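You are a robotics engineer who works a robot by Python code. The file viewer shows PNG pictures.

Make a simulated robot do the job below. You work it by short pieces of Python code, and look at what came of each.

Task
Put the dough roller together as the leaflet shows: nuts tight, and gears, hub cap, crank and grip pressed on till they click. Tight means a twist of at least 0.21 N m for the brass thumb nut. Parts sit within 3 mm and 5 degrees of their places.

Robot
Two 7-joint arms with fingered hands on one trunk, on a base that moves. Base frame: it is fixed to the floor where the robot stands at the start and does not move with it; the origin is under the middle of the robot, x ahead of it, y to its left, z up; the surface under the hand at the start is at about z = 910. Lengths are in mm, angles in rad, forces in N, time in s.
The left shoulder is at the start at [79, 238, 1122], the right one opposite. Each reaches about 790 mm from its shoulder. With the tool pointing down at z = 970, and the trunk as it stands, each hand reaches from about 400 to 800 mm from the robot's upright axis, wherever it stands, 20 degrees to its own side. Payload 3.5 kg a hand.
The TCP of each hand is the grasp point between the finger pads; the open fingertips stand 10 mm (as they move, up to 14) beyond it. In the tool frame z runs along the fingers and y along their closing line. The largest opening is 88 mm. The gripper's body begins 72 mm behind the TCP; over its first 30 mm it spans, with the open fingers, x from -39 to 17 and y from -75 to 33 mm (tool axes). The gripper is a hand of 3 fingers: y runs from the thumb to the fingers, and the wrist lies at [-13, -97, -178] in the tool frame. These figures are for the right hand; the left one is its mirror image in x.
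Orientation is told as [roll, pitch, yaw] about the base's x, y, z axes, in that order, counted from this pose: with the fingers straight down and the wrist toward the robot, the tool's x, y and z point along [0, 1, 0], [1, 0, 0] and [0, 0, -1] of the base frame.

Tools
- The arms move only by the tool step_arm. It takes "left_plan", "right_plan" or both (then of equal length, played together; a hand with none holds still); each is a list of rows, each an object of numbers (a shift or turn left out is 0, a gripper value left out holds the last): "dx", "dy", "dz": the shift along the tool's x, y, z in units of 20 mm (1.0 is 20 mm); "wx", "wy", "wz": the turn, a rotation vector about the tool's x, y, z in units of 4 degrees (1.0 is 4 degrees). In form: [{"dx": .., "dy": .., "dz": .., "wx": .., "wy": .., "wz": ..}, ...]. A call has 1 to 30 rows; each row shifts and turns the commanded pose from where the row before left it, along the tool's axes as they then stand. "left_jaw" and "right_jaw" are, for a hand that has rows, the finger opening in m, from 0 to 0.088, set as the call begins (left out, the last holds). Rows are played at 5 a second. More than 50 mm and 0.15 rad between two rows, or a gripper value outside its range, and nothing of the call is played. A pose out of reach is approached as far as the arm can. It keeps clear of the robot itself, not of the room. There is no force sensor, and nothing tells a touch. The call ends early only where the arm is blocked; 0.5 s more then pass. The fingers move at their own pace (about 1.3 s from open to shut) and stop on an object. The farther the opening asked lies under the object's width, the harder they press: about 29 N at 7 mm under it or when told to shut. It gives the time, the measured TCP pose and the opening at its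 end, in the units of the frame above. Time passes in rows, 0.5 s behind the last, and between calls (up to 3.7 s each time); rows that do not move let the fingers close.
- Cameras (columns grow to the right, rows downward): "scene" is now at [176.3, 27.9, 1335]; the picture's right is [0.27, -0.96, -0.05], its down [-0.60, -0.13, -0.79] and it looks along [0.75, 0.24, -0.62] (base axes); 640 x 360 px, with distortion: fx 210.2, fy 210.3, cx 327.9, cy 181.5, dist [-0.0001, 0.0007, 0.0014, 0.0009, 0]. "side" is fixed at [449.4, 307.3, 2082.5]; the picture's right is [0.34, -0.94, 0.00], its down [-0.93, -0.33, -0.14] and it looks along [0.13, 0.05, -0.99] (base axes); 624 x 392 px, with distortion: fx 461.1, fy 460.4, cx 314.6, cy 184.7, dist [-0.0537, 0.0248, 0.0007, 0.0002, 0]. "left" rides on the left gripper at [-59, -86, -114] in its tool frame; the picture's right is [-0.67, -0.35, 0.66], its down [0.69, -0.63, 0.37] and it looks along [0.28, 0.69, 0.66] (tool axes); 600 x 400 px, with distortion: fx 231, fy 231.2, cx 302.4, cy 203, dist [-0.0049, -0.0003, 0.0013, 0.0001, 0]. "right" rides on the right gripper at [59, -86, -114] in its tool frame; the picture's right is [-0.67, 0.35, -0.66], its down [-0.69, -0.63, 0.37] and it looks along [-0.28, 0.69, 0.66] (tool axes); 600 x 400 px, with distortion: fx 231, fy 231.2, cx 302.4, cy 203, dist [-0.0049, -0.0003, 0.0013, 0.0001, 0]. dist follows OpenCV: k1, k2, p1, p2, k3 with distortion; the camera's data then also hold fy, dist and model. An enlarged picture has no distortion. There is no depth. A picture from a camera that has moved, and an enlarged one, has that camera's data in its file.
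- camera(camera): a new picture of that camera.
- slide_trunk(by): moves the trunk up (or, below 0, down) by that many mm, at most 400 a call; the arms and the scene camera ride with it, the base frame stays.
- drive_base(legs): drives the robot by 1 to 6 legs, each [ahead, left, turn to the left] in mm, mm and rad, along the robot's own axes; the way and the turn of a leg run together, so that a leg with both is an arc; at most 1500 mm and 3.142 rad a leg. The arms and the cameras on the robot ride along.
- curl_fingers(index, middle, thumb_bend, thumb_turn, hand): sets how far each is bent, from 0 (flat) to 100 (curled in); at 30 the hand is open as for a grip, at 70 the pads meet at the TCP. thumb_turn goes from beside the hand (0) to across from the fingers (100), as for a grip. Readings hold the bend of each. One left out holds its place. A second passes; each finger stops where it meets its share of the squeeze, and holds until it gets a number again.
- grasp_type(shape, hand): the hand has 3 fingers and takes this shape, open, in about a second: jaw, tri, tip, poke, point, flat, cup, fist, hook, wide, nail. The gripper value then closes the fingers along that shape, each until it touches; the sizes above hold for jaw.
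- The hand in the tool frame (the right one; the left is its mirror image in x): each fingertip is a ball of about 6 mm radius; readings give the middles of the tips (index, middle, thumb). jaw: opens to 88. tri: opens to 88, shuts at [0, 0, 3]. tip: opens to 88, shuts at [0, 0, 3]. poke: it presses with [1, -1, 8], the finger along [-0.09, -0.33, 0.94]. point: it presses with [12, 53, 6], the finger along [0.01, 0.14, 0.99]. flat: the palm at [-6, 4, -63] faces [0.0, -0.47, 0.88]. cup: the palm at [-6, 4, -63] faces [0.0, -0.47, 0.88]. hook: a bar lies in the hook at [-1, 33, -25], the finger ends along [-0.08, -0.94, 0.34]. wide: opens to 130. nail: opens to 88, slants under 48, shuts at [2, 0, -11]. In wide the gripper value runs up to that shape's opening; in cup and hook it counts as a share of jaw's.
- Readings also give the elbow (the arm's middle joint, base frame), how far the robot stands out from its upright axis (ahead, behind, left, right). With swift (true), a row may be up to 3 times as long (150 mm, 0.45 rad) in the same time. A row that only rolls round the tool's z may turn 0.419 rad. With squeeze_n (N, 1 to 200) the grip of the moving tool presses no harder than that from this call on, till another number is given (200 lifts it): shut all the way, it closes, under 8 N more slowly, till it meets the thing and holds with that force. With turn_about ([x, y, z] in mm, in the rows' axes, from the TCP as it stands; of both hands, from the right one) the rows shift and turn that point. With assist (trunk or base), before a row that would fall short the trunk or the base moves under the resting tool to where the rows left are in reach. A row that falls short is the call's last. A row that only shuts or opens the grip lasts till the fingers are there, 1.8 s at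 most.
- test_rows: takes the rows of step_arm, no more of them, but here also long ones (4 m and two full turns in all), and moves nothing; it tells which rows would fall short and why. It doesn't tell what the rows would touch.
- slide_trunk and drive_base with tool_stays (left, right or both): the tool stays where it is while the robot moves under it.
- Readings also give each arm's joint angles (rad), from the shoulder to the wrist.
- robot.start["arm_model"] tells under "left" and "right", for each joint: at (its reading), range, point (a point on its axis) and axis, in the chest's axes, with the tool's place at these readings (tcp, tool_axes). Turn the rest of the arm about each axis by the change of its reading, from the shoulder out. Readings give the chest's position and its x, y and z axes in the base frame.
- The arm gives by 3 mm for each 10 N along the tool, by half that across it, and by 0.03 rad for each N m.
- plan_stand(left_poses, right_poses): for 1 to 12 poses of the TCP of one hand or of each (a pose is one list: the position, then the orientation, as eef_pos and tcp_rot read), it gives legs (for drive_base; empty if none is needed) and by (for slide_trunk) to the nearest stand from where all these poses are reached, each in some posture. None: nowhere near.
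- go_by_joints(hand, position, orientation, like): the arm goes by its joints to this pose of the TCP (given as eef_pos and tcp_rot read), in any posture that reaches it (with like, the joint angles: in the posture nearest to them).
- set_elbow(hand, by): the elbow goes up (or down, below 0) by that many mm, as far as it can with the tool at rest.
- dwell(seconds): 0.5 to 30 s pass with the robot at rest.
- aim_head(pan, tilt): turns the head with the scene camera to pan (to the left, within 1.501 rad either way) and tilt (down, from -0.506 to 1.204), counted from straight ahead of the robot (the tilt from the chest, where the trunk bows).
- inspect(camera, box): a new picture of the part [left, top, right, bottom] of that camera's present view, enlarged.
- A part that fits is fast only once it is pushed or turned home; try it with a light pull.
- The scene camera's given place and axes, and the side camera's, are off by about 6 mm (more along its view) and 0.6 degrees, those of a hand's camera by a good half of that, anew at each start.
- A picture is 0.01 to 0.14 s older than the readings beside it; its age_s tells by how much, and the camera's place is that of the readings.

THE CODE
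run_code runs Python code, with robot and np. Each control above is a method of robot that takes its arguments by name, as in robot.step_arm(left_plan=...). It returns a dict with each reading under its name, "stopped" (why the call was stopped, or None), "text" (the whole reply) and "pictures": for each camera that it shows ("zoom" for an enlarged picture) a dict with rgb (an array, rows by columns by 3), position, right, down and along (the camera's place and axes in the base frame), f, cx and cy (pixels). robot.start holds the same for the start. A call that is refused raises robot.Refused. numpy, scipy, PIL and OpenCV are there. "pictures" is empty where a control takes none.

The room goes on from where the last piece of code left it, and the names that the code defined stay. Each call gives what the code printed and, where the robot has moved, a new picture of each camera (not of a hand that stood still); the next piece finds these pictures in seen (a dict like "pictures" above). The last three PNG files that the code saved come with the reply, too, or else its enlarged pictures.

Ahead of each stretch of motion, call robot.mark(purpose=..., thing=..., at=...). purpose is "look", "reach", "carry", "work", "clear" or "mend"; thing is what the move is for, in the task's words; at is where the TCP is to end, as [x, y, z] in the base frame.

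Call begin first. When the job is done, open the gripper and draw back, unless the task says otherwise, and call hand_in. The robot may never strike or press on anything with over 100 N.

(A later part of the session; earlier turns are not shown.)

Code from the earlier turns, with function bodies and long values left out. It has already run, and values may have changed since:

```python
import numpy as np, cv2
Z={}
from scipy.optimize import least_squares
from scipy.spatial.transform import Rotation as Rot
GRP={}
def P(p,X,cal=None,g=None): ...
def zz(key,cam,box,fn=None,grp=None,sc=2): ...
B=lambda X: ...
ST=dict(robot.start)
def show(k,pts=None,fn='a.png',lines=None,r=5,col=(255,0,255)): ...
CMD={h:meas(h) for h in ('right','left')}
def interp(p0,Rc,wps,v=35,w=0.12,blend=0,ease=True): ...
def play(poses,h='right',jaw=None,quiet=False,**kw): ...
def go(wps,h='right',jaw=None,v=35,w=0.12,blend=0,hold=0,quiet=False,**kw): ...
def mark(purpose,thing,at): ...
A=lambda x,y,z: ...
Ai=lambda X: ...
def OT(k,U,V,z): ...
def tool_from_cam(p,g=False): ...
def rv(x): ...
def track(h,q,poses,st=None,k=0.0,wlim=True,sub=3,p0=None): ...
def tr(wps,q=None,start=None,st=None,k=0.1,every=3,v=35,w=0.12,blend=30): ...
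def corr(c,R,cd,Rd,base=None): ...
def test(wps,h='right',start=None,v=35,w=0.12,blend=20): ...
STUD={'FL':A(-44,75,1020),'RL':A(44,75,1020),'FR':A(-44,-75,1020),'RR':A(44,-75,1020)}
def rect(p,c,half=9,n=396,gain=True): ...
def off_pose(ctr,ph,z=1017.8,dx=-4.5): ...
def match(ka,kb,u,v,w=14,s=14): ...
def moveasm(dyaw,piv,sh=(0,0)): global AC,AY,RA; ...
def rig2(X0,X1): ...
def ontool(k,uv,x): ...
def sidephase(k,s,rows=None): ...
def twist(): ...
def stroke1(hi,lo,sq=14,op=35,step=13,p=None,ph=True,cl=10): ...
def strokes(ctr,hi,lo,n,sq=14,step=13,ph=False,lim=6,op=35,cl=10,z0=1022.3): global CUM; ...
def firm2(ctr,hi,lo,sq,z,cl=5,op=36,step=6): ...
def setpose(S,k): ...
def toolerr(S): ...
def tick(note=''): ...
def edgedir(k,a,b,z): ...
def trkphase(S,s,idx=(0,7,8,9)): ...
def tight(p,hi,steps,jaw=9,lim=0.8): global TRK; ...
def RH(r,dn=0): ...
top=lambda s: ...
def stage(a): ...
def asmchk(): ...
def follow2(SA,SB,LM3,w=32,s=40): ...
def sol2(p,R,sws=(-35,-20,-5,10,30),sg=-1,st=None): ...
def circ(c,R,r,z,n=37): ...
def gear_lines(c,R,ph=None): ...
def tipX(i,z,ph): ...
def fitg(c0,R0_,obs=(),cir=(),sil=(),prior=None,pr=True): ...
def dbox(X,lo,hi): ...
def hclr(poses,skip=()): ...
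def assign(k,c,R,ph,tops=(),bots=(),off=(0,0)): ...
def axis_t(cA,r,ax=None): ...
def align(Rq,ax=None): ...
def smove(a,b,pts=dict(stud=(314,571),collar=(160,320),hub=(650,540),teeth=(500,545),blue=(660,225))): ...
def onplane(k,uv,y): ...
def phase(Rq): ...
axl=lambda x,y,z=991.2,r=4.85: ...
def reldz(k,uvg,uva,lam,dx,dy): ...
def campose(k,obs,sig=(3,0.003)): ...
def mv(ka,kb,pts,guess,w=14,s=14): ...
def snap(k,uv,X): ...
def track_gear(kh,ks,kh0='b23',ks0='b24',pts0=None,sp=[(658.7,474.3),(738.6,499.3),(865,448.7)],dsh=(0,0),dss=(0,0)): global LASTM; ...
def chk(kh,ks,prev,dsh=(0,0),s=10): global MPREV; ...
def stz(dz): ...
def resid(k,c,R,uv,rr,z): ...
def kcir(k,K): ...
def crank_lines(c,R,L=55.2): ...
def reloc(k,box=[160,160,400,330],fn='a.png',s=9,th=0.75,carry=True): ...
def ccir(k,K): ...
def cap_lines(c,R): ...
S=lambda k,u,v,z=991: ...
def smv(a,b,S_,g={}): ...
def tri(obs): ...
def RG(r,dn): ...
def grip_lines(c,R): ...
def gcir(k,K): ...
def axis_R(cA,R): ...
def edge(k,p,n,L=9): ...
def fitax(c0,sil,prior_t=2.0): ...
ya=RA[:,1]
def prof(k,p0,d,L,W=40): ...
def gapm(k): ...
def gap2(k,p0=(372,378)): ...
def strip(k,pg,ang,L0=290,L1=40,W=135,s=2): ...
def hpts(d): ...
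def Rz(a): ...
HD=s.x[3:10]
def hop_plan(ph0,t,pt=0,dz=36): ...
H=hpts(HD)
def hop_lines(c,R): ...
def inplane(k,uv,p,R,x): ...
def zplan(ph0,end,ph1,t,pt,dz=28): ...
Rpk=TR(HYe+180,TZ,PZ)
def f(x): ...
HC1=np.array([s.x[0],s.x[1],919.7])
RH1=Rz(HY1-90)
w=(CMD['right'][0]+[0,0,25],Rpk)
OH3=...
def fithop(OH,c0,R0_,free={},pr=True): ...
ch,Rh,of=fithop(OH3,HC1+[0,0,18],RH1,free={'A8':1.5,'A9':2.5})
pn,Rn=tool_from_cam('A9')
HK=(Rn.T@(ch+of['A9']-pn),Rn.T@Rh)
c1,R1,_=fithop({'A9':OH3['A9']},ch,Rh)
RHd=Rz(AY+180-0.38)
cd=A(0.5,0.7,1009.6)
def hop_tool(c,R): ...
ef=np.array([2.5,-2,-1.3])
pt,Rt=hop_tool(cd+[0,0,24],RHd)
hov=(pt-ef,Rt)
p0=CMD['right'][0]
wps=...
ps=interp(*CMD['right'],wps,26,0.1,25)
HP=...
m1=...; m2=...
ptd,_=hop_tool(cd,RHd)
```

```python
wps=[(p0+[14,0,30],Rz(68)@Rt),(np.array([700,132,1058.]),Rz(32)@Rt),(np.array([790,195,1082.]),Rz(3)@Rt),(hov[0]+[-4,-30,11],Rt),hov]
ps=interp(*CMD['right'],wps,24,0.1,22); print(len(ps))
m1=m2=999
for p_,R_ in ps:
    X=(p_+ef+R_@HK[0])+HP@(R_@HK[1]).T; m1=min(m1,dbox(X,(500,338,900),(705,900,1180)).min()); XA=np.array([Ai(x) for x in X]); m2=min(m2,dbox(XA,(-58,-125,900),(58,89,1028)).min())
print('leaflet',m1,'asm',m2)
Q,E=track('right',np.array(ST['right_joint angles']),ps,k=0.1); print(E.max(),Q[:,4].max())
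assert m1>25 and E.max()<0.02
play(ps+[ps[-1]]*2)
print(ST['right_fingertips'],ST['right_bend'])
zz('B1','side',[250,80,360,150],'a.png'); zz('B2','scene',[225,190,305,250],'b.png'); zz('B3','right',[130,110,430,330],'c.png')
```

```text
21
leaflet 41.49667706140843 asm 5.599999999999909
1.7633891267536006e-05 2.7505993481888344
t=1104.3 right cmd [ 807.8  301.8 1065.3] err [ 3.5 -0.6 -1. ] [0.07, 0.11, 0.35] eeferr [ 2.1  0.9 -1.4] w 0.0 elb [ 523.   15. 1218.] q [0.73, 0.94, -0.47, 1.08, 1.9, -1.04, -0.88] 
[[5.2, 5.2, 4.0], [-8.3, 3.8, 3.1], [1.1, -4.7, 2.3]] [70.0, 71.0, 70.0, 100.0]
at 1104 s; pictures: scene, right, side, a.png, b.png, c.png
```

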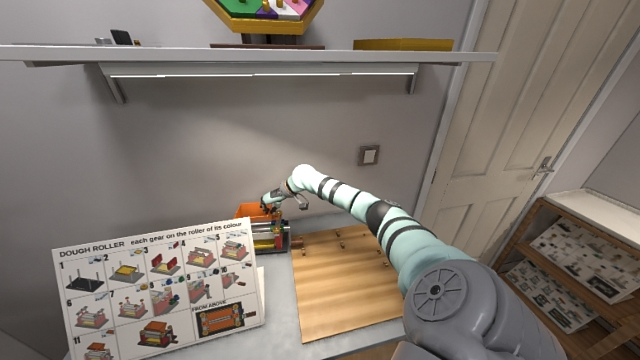

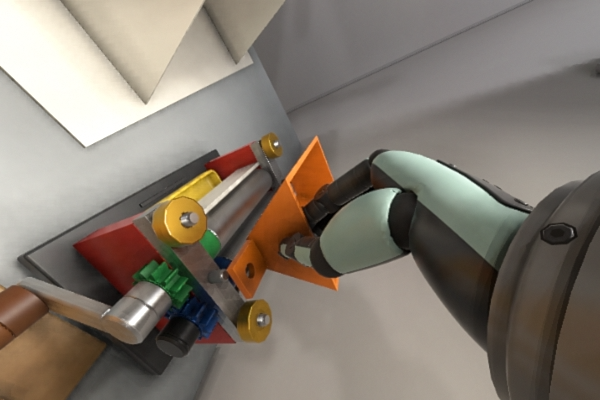

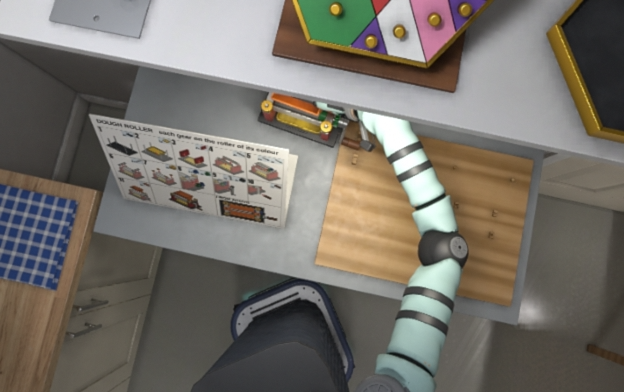

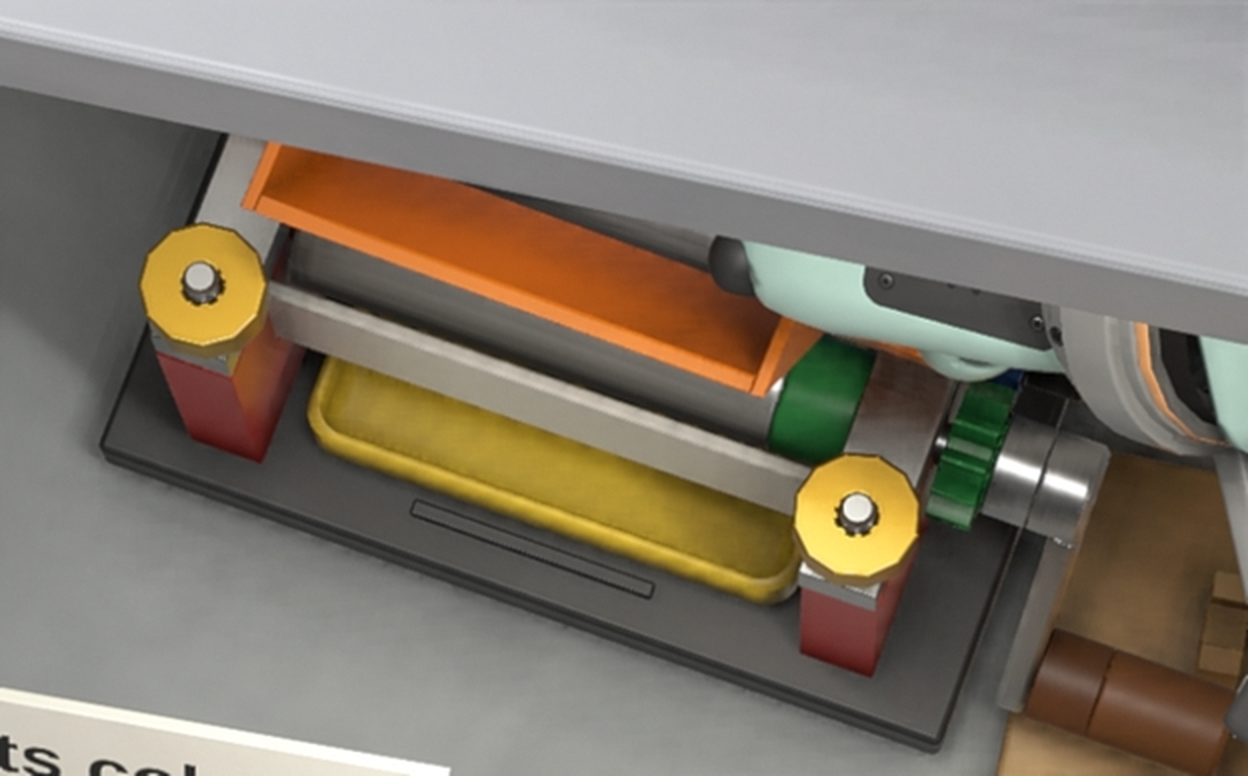

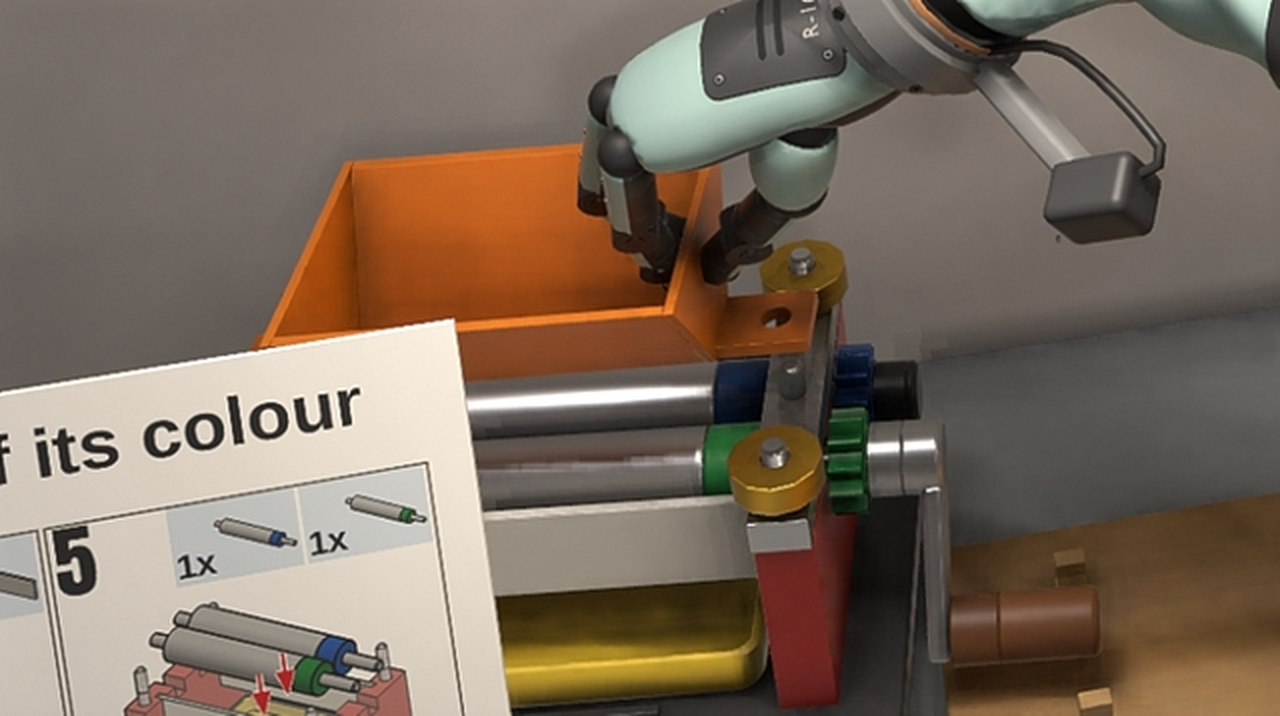

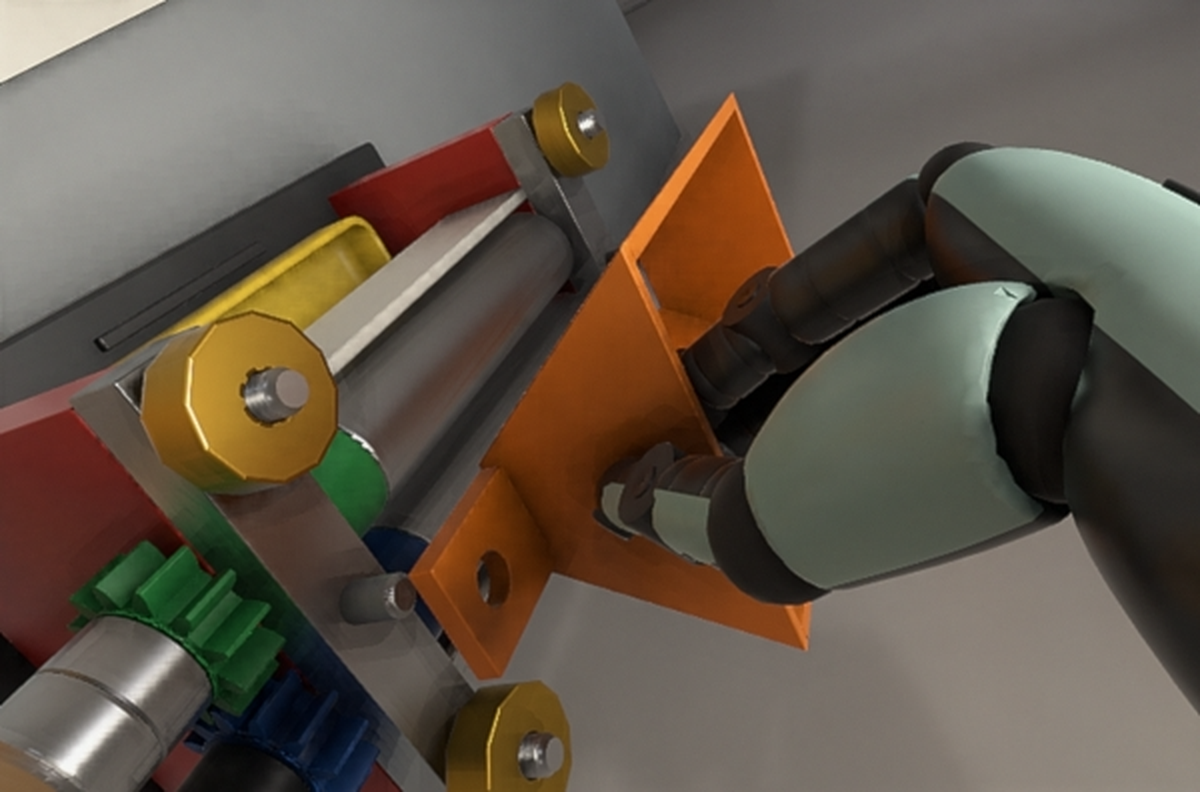

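```python
zz('B4','right',[170,190,290,330],'a.png'); zz('B5','right',[235,120,335,200],'b.png'); zz('B6','scene',[250,203,290,228],'c.png')
print(STUD)
```

```text
{'FL': array([ 784.8,  434.4, 1020. ]), 'RL': array([ 872. ,  422.7, 1020. ]), 'FR': array([ 764.9,  285.7, 1020. ]), 'RR': array([ 852.1,  274. , 1020. ])}
at 1104 s; pictures: a.png, b.png, c.png
```

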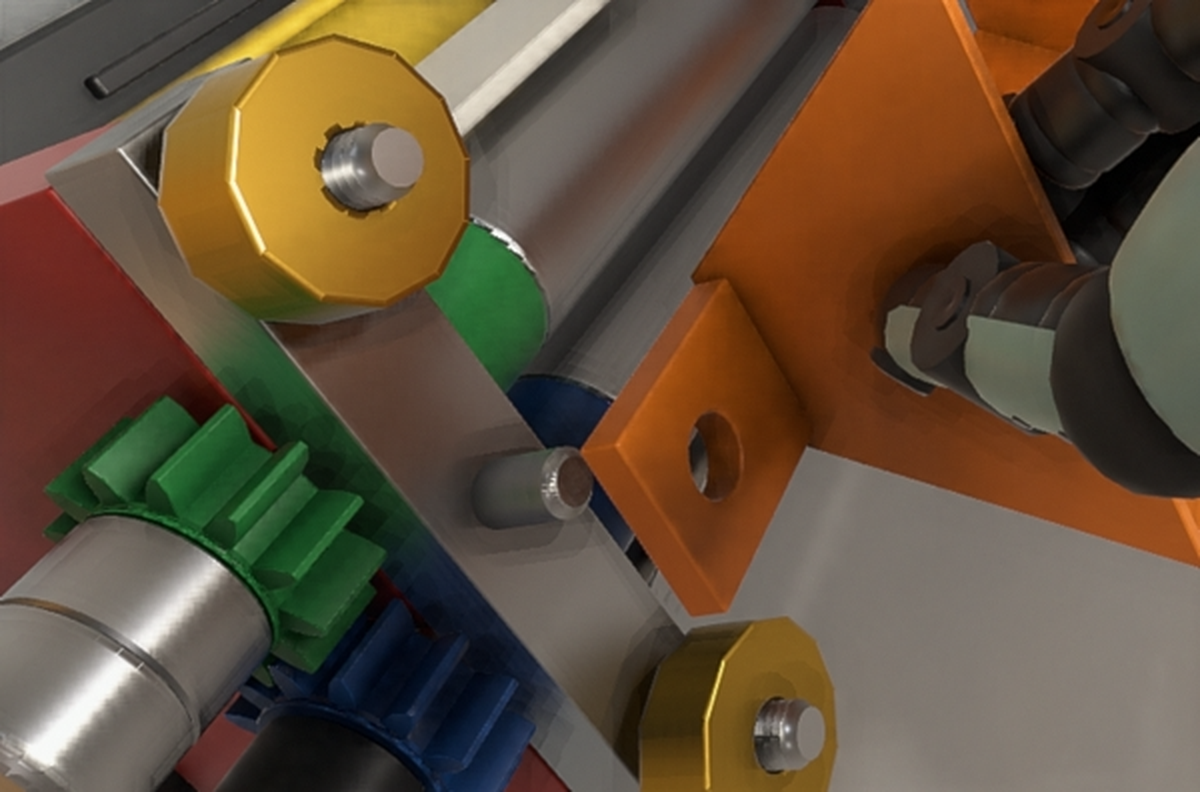

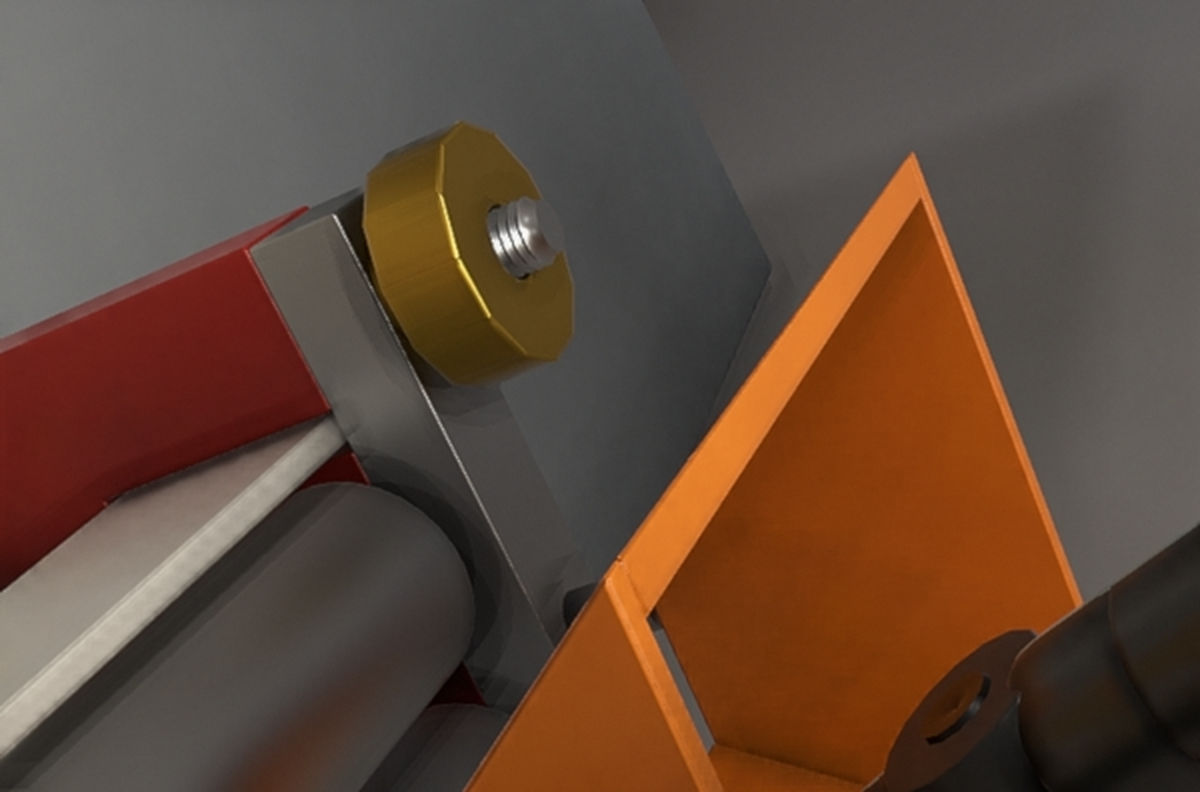

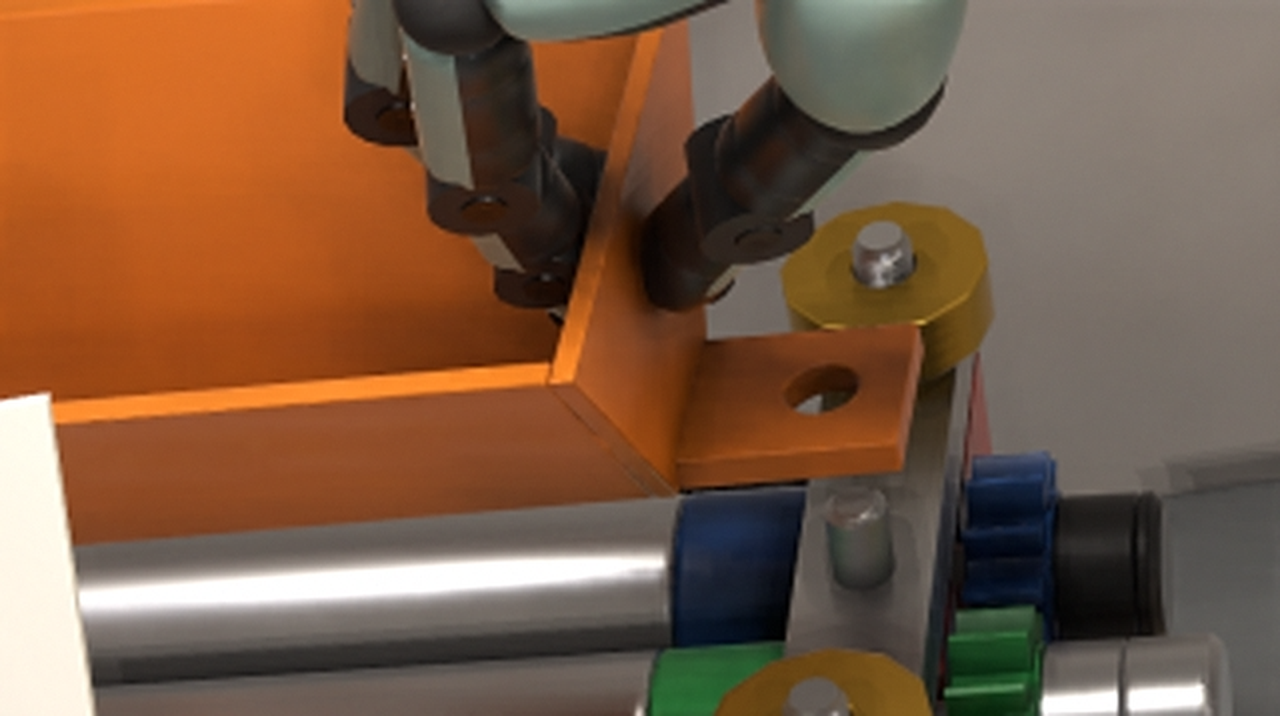

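```python
S3={k:np.r_[v[:2],1027.6] for k,v in STUD.items()}
print(Ai(OT('B1',200,276,1027.6)),Ai(OT('B1',858,508,1027.6)),Ai(S3['FL']),Ai(S3['FR']))
u_=lambda *a: np.array(a,float)
PR=A(0,-74.6,1019.6)
def joint(fix,hop,pin,c0,R0_,grps,pin0=PR):
    def f(x):
        for i,g in enumerate(grps): GRP[g]=x[9+6*i:15+6*i]*[1,1,1,.001,.001,.001]
        c=x[:3]; R=rv(x[3:6])@R0_; r=[]
        for k,uv,X in fix: r+=list((P(Z[k],B(X))-uv)/2)
        for k,o in hop.items():
            for n,uv in o.items(): r+=list((P(Z[k],B(c+R@np.array(H[n])))-uv)/2)
        for k,uv in pin: r+=list((P(Z[k],B(pin0+x[6:9]))-uv)/2)
        return np.r_[r,x[6:9]/0.4,x[9:]/np.tile([2.5,2.5,2.5,4,4,4],len(grps))]
    jac=lambda x: np.array([(f(x+0.02*e)-f(x-0.02*e))/0.04 for e in np.eye(len(x))]).T
    s=least_squares(f,np.r_[c0,np.zeros(6+6*len(grps))],jac=jac); r=f(s.x); sd_=np.sqrt(np.diag(np.linalg.pinv(s.jac.T@s.jac)))
    c=s.x[:3]; R=rv(s.x[3:6])@R0_
    print('res',(2*r[:-3-6*len(grps)]).round(0).tolist(),'\nsd',sd_[:6].round(2).tolist(),'cam',s.x[9:].round(1).tolist(),'pin',Ai(pin0+s.x[6:9]))
    print('centre',Ai(c),'ZXY',Rot.from_matrix(RHd.T@R).as_euler('ZXY',degrees=True).round(2).tolist(),'holes(bottom) R',Ai(c+R@[0,HD[6],0]),'L',Ai(c+R@[0,-HD[6],0])); return c,R
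fix=[('B4',u_(397,158),S3['FR']),('B4',u_(810,732),S3['RR']),('B5',u_(548,226),S3['FL']),('B6',u_(880,237),S3['RR']),('B6',u_(815,694),S3['FR'])]
hop={'B4':dict(tfr=(616,446),tfl=(726,612),hf=(717,456)),'B5':dict(nr=(914,152)),'B3':dict(fr=(621,252),fl=(808,651)),'B1':dict(nr=(241,207),fr=(764,395)),
'B6':dict(fr=(571,383),tfr=(901,444),tfl=(921,325),hf=(821,389)),'B2':dict(nl=(347,162),nr=(254,349))}
c2,R2=joint(fix,hop,[('B4',u_(575,480)),('B6',u_(856,502))],cd+[0,0,24],RHd,[Z['B4']['grp'],Z['B6']['grp']])
PL=A(0.5,75.5,1019.6)
L_=hop_lines(c2,R2)+[circ(PL-[0,0,10],np.eye(3),4,0),circ(PL,np.eye(3),4,0),circ(PR,np.eye(3),4,0)]
show('B3',fn='a.png',lines=L_); show('B5',fn='b.png',lines=L_); show('B2',fn='c.png',lines=L_)
```

```text
[ -43.6   75.3 1027.6] [ -44.   -74.8 1027.6] [ -44.    75.  1027.6] [ -44.   -75.  1027.6]
res [0.0, 1.0, 0.0, -1.0, 0.0, -1.0, 1.0, -1.0, 2.0, 3.0, 1.0, -0.0, 1.0, -0.0, -2.0, 1.0, 0.0, 1.0, -1.0, -2.0, -2.0, -1.0, 4.0, 1.0, -1.0, 1.0, 1.0, -1.0, -4.0, -0.0, -3.0, -2.0, 3.0, 1.0, -2.0, 0.0, 6.0, -1.0, 0.0, 2.0, -2.0, 1.0] 
sd [0.23, 0.2, 0.24, 0.14, 0.22, 0.12] cam [-0.6, 1.1, 0.9, 1.8, 0.1, -1.5, -0.2, 1.1, 3.9, 0.8, -1.0, 0.8] pin [  -0.3  -74.6 1019.8]
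centre [   2.8    1.8 1030.3] ZXY [-1.1, 2.56, -0.82] holes(bottom) R [   0.9  -72.9 1033.6] L [   4.8   76.6 1026.9]
at 1104 s; pictures: a.png, b.png, c.png
```

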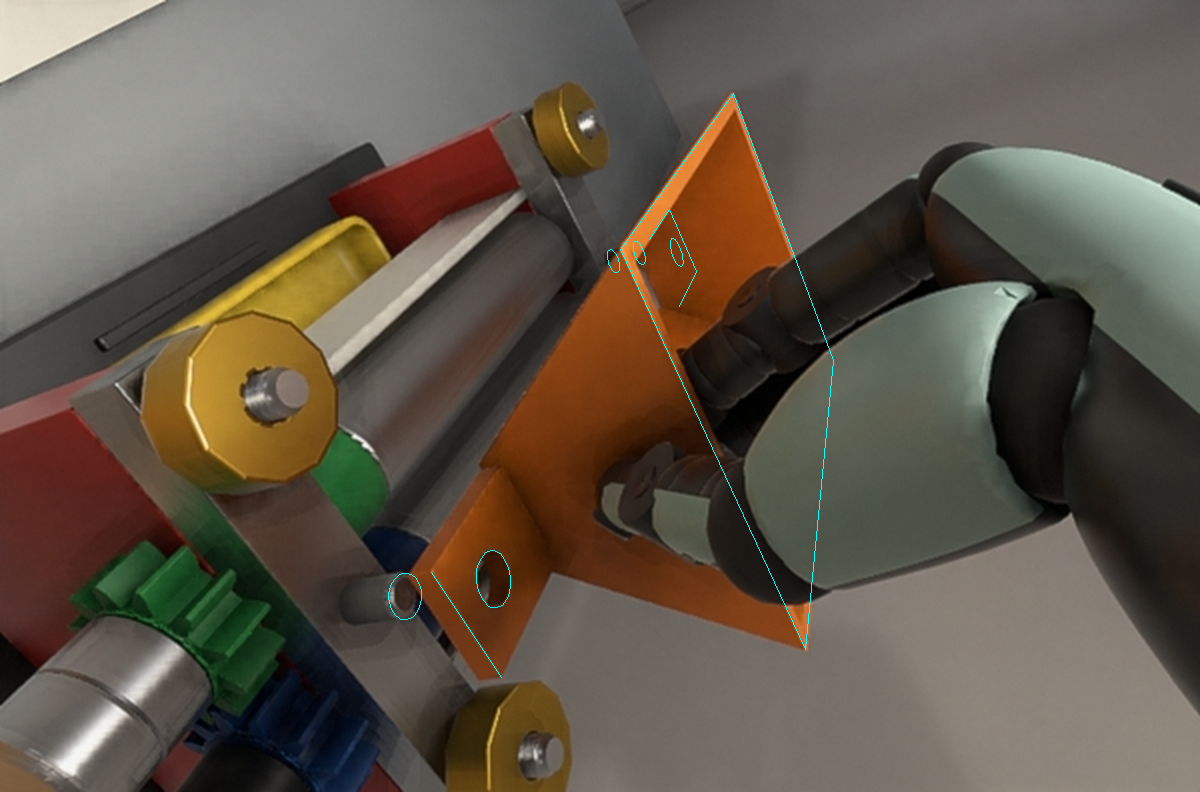

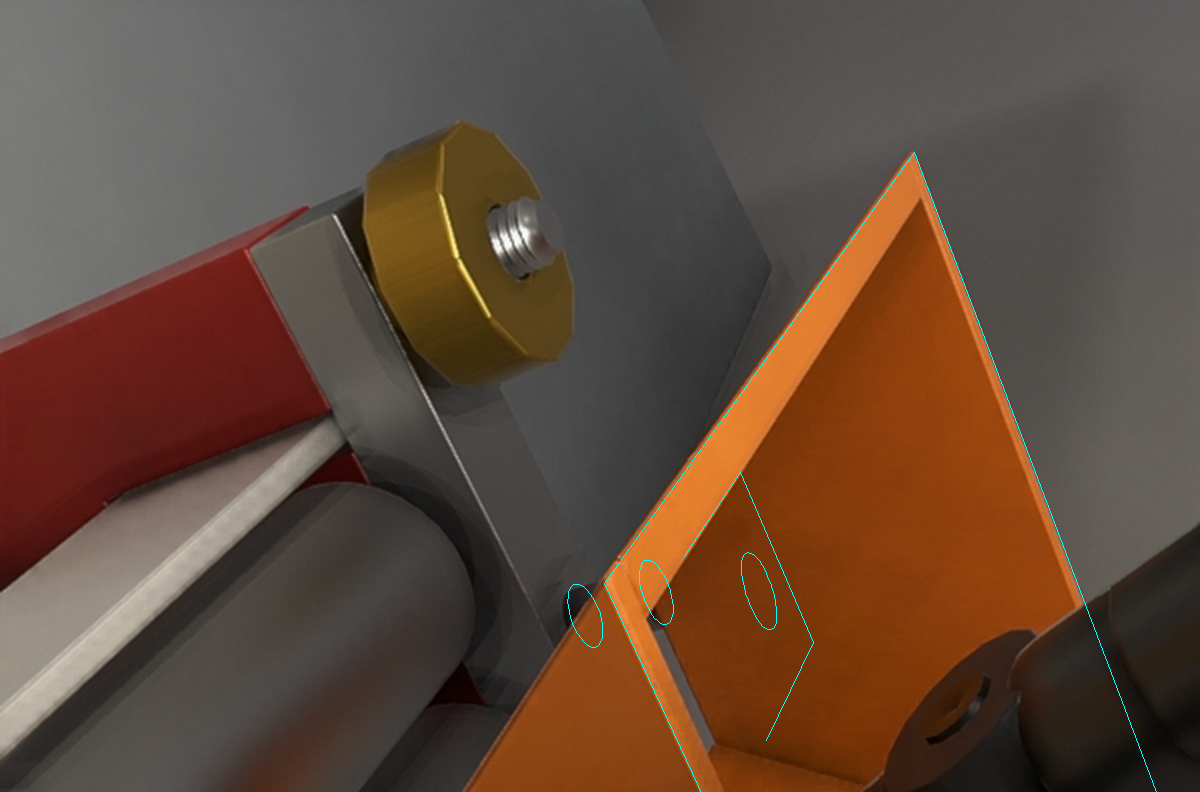

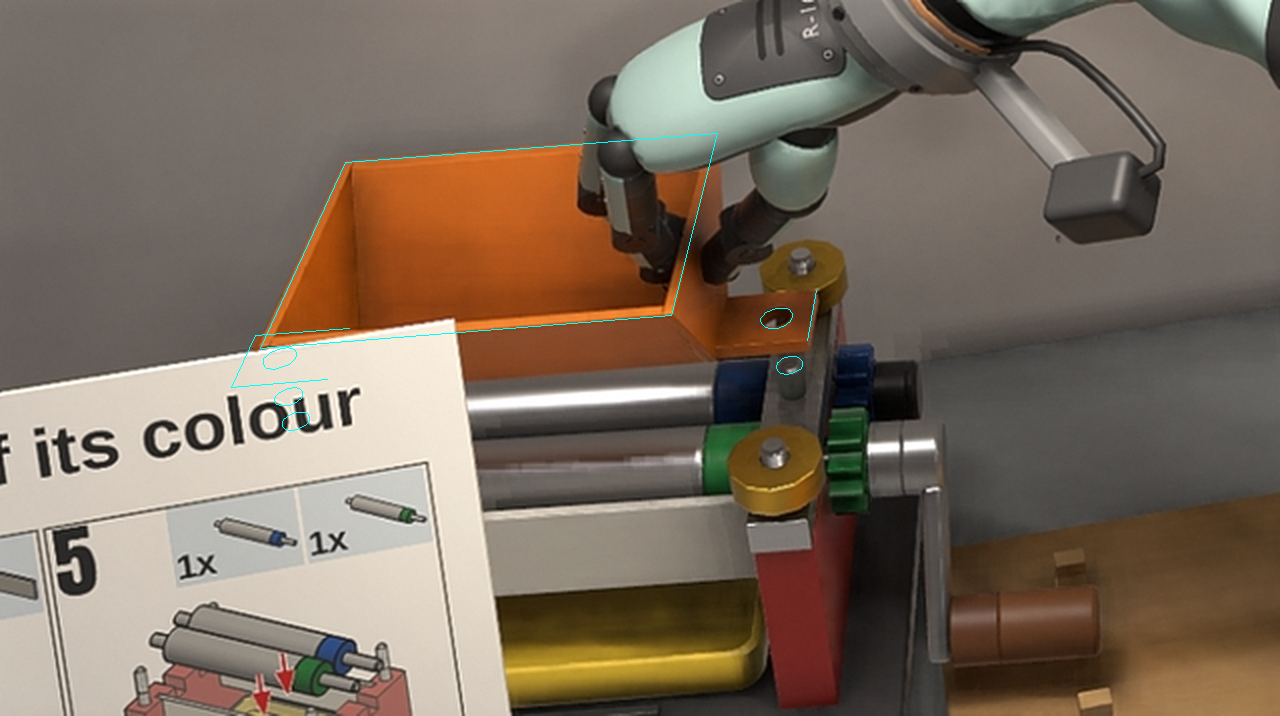

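```python
RHd=Rz(AY+180-0.3); cd=A(0.1,0.45,1009.6)
tg=corr(c2,R2,cd+[0,0,13.6],RHd@rv([0.3,0,0]))
print(tg[0]-CMD['right'][0])
go([tg],v=6,w=0.025,hold=1)
zz('C1','side',[250,80,360,150],'a.png'); zz('C2','scene',[225,190,305,250],'b.png'); zz('C3','right',[130,110,430,330]); zz('C4','right',[170,190,290,330],'c.png'); zz('C5','right',[235,120,335,200]); zz('C6','scene',[250,203,290,228])
```

```text
[-2.4 -2.6 -9.4]
t=1105.3 right cmd [ 805.3  299.2 1056. ] err [ 1.6 -0.5 -2. ] [0.11, 0.02, 0.09] eeferr [ 1.6 -2.7 -1.7] w 0.0 elb [ 519.   11. 1208.] q [0.68, 0.93, -0.43, 1.1, 1.93, -1.01, -0.96]
at 1105 s; pictures: scene, right, side, a.png, b.png, c.png
```

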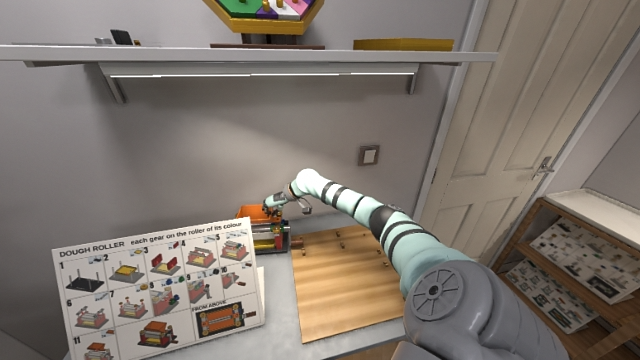

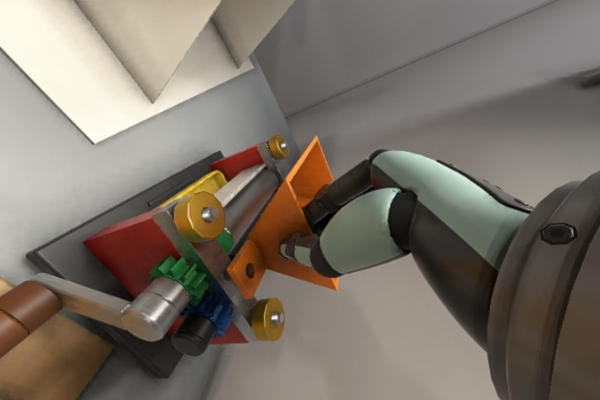

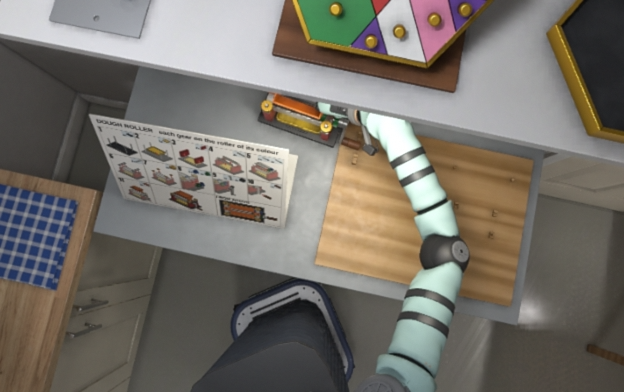

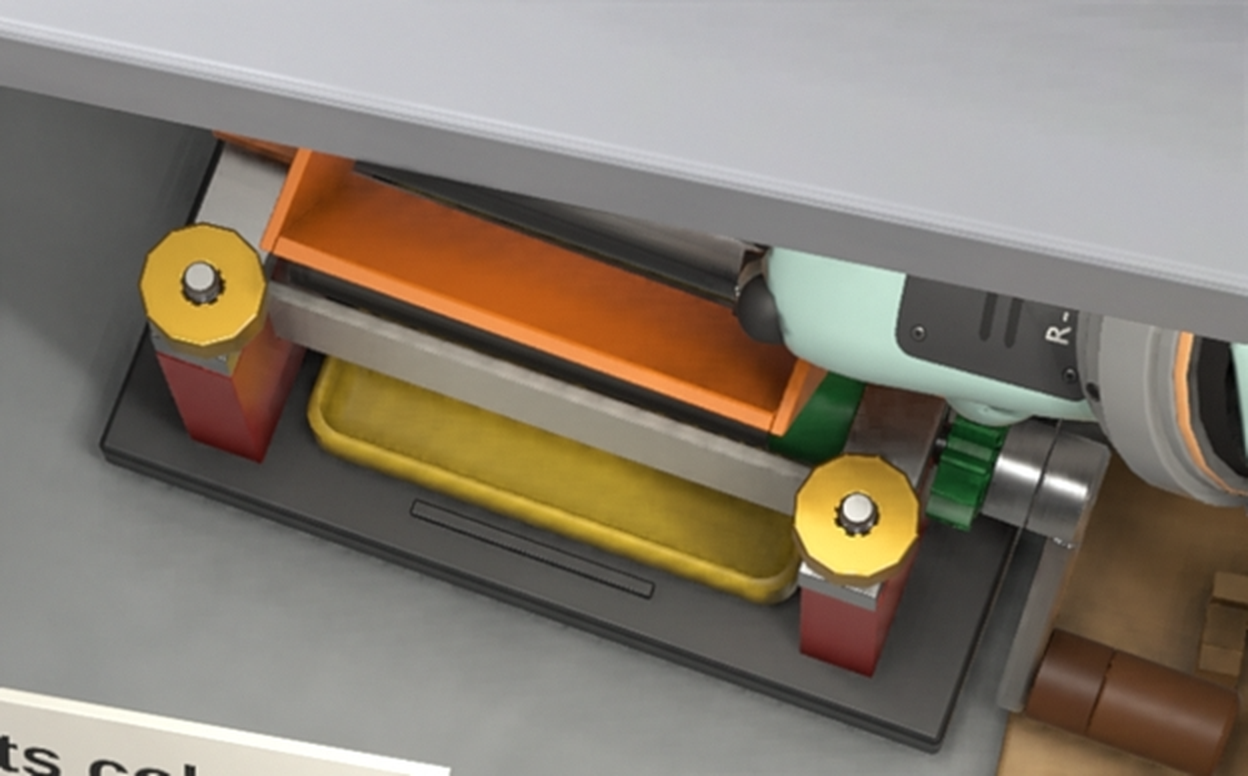

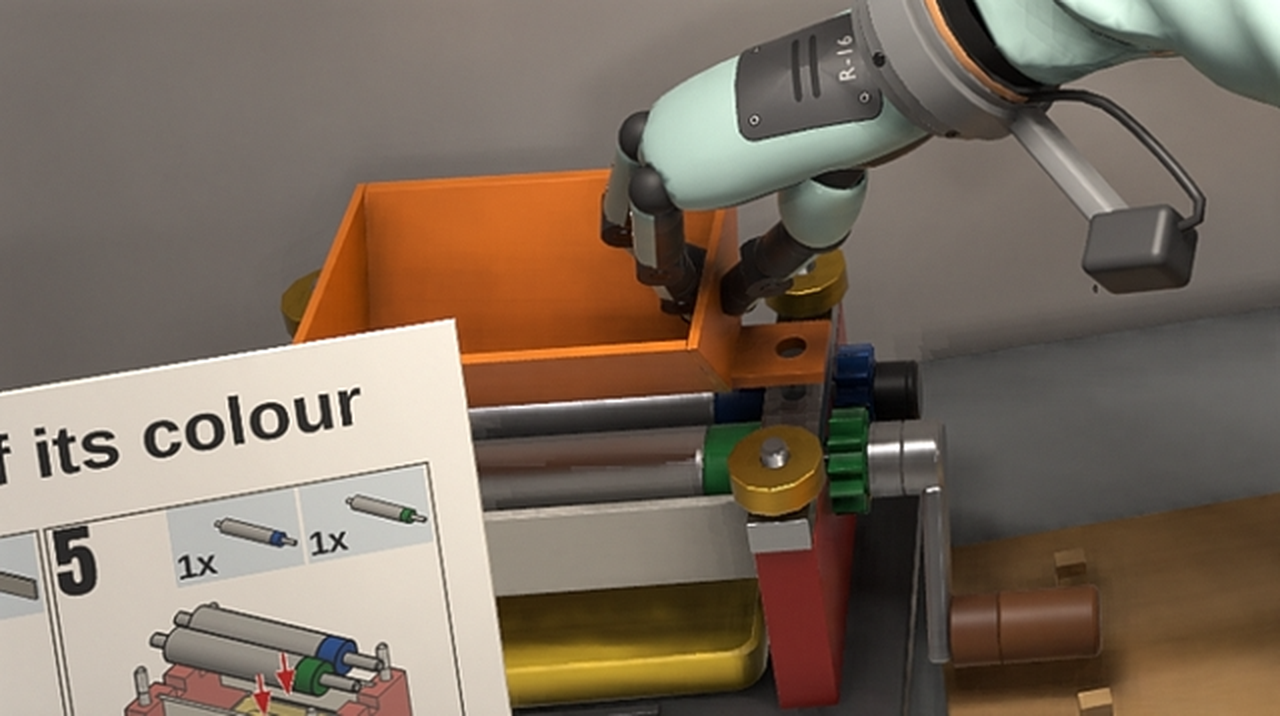

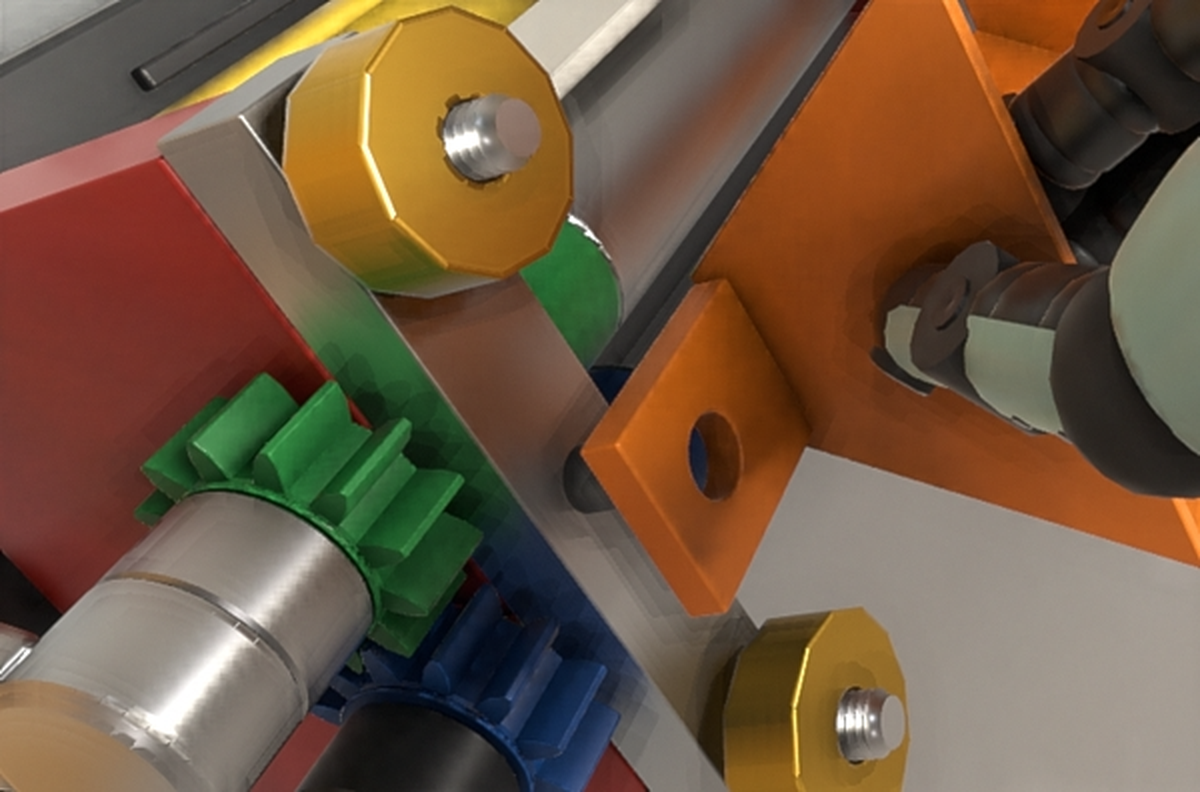

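```python
show('C5',fn='a.png'); show('C6',fn='b.png'); show('C3',fn='c.png')
```

```text
at 1105 s; pictures: a.png, b.png, c.png
```

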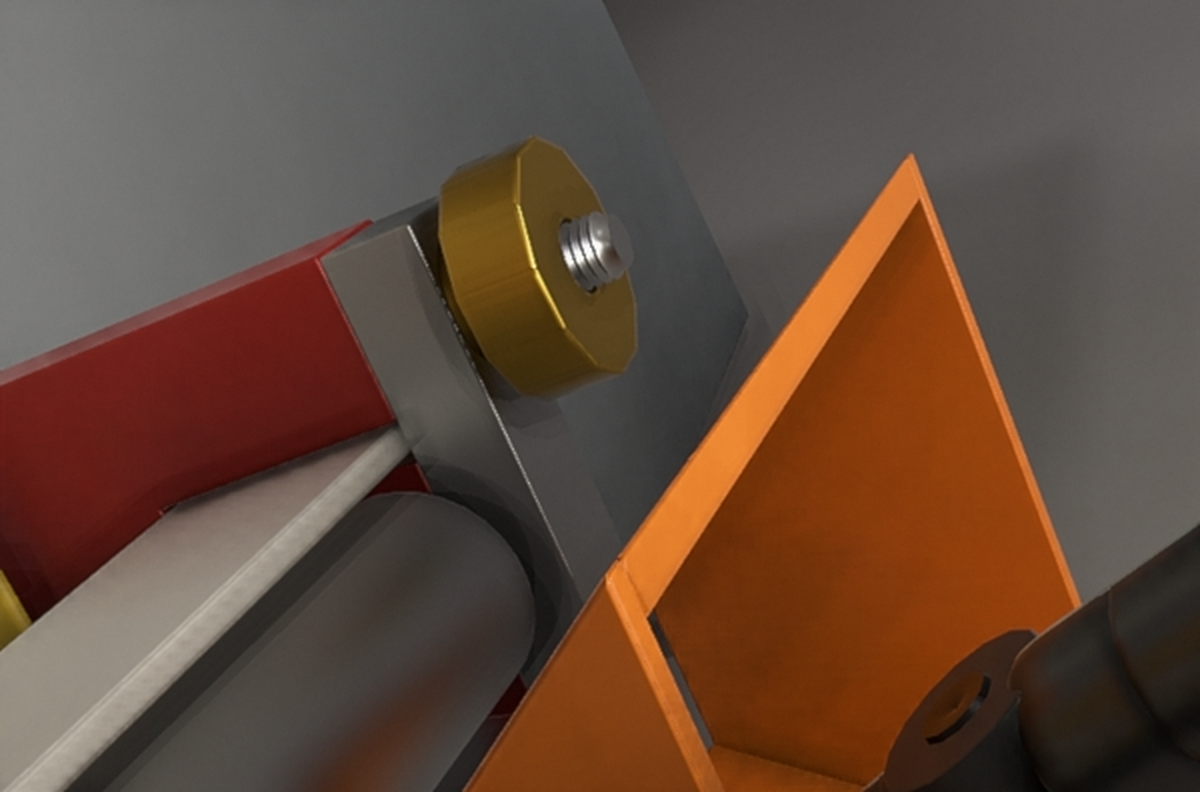

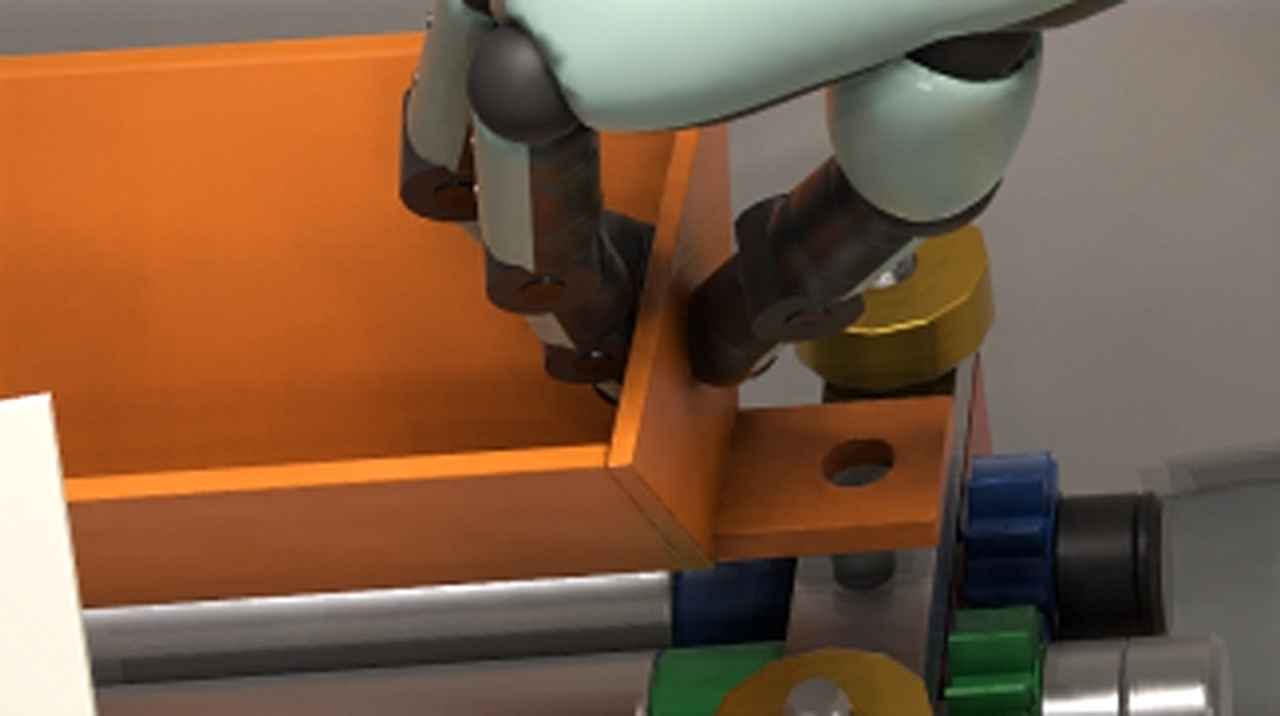

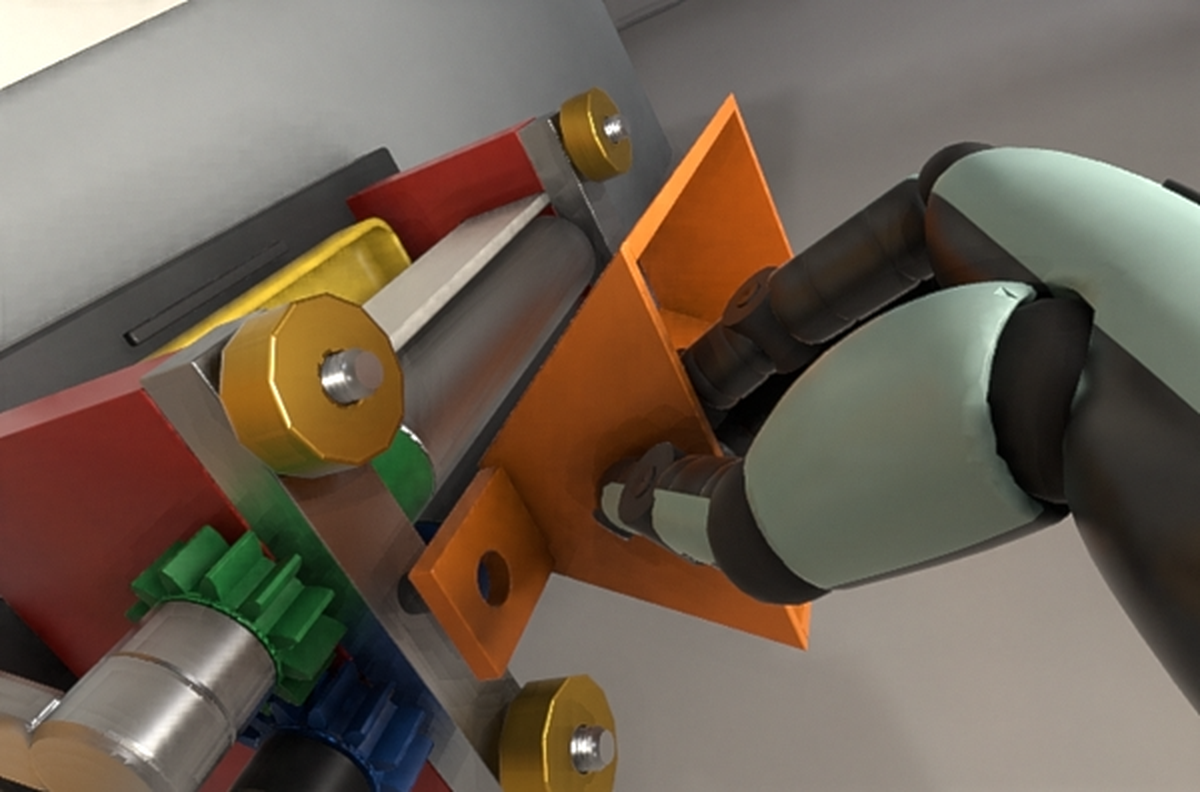

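```python
PR=A(-0.3,-74.6,1019.8)
fix=[('C4',u_(519,128),S3['FR']),('C4',u_(893,722),S3['RR']),('C5',u_(620,242),S3['FL']),('C6',u_(880,237),S3['RR']),('C6',u_(815,694),S3['FR'])]
hop={'C4':dict(tfr=(616,446),tfl=(726,612),hf=(717,456)),'C5':dict(nr=(913,153)),'C3':dict(fr=(621,252),fl=(808,651)),'C1':dict(nr=(260,247),fr=(785,436)),
'C6':dict(fr=(630,466),tfr=(935,520),tfl=(951,396),hf=(858,462)),'C2':dict(nl=(360,183))}
c3h,R3h=joint(fix,hop,[('C6',u_(856,502))],cd+[0,0,13],RHd,[Z['C4']['grp'],Z['C6']['grp']],PR)
```

```text
res [-0.0, 2.0, 0.0, -1.0, -0.0, -1.0, 1.0, -1.0, 1.0, 1.0, 1.0, 0.0, 1.0, 0.0, -1.0, 1.0, 1.0, 1.0, -1.0, -3.0, -2.0, -1.0, 4.0, 2.0, -2.0, -1.0, 1.0, -0.0, -1.0, -0.0, -1.0, 0.0, 0.0, 0.0, -0.0, 0.0, -1.0, -0.0] 
sd [0.23, 0.2, 0.23, 0.15, 0.22, 0.13] cam [-0.1, 2.5, -0.2, 3.4, -0.5, -2.4, 0.5, 0.2, -0.2, 0.8, -0.6, -0.3] pin [  -0.3  -74.8 1019.8]
centre [  -0.7   -1.3 1022.6] ZXY [-0.23, 0.29, 0.19] holes(bottom) R [  -1.4  -76.2 1023. ] L [   0.    73.5 1022.3]
at 1105 s; pictures: none, as the robot has not moved
```

```python
t1=corr(c3h,R3h,cd+[0,0,12.2]-ya*0.15,RHd@rv([0.3,0,0]))
t2=(t1[0]-[0,0,7],t1[1])
go([t1,t1,t2],v=2.4,w=0.025,hold=1)
zz('D1','side',[250,80,360,150],'a.png'); zz('D6','scene',[250,203,290,228],'b.png'); zz('D3','right',[130,110,430,330],'c.png')
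```

```text
t=1106.6 right cmd [ 806.7  300.6 1048.2] err [ 1.8 -1.6 -1.4] [0.12, -0.22, 0.06] eeferr [ 2.  -1.  -1.6] w 0.0 elb [ 514.   16. 1204.] q [0.68, 0.91, -0.42, 1.07, 1.93, -1.0, -0.99]
at 1107 s; pictures: scene, right, side, a.png, b.png, c.png
```

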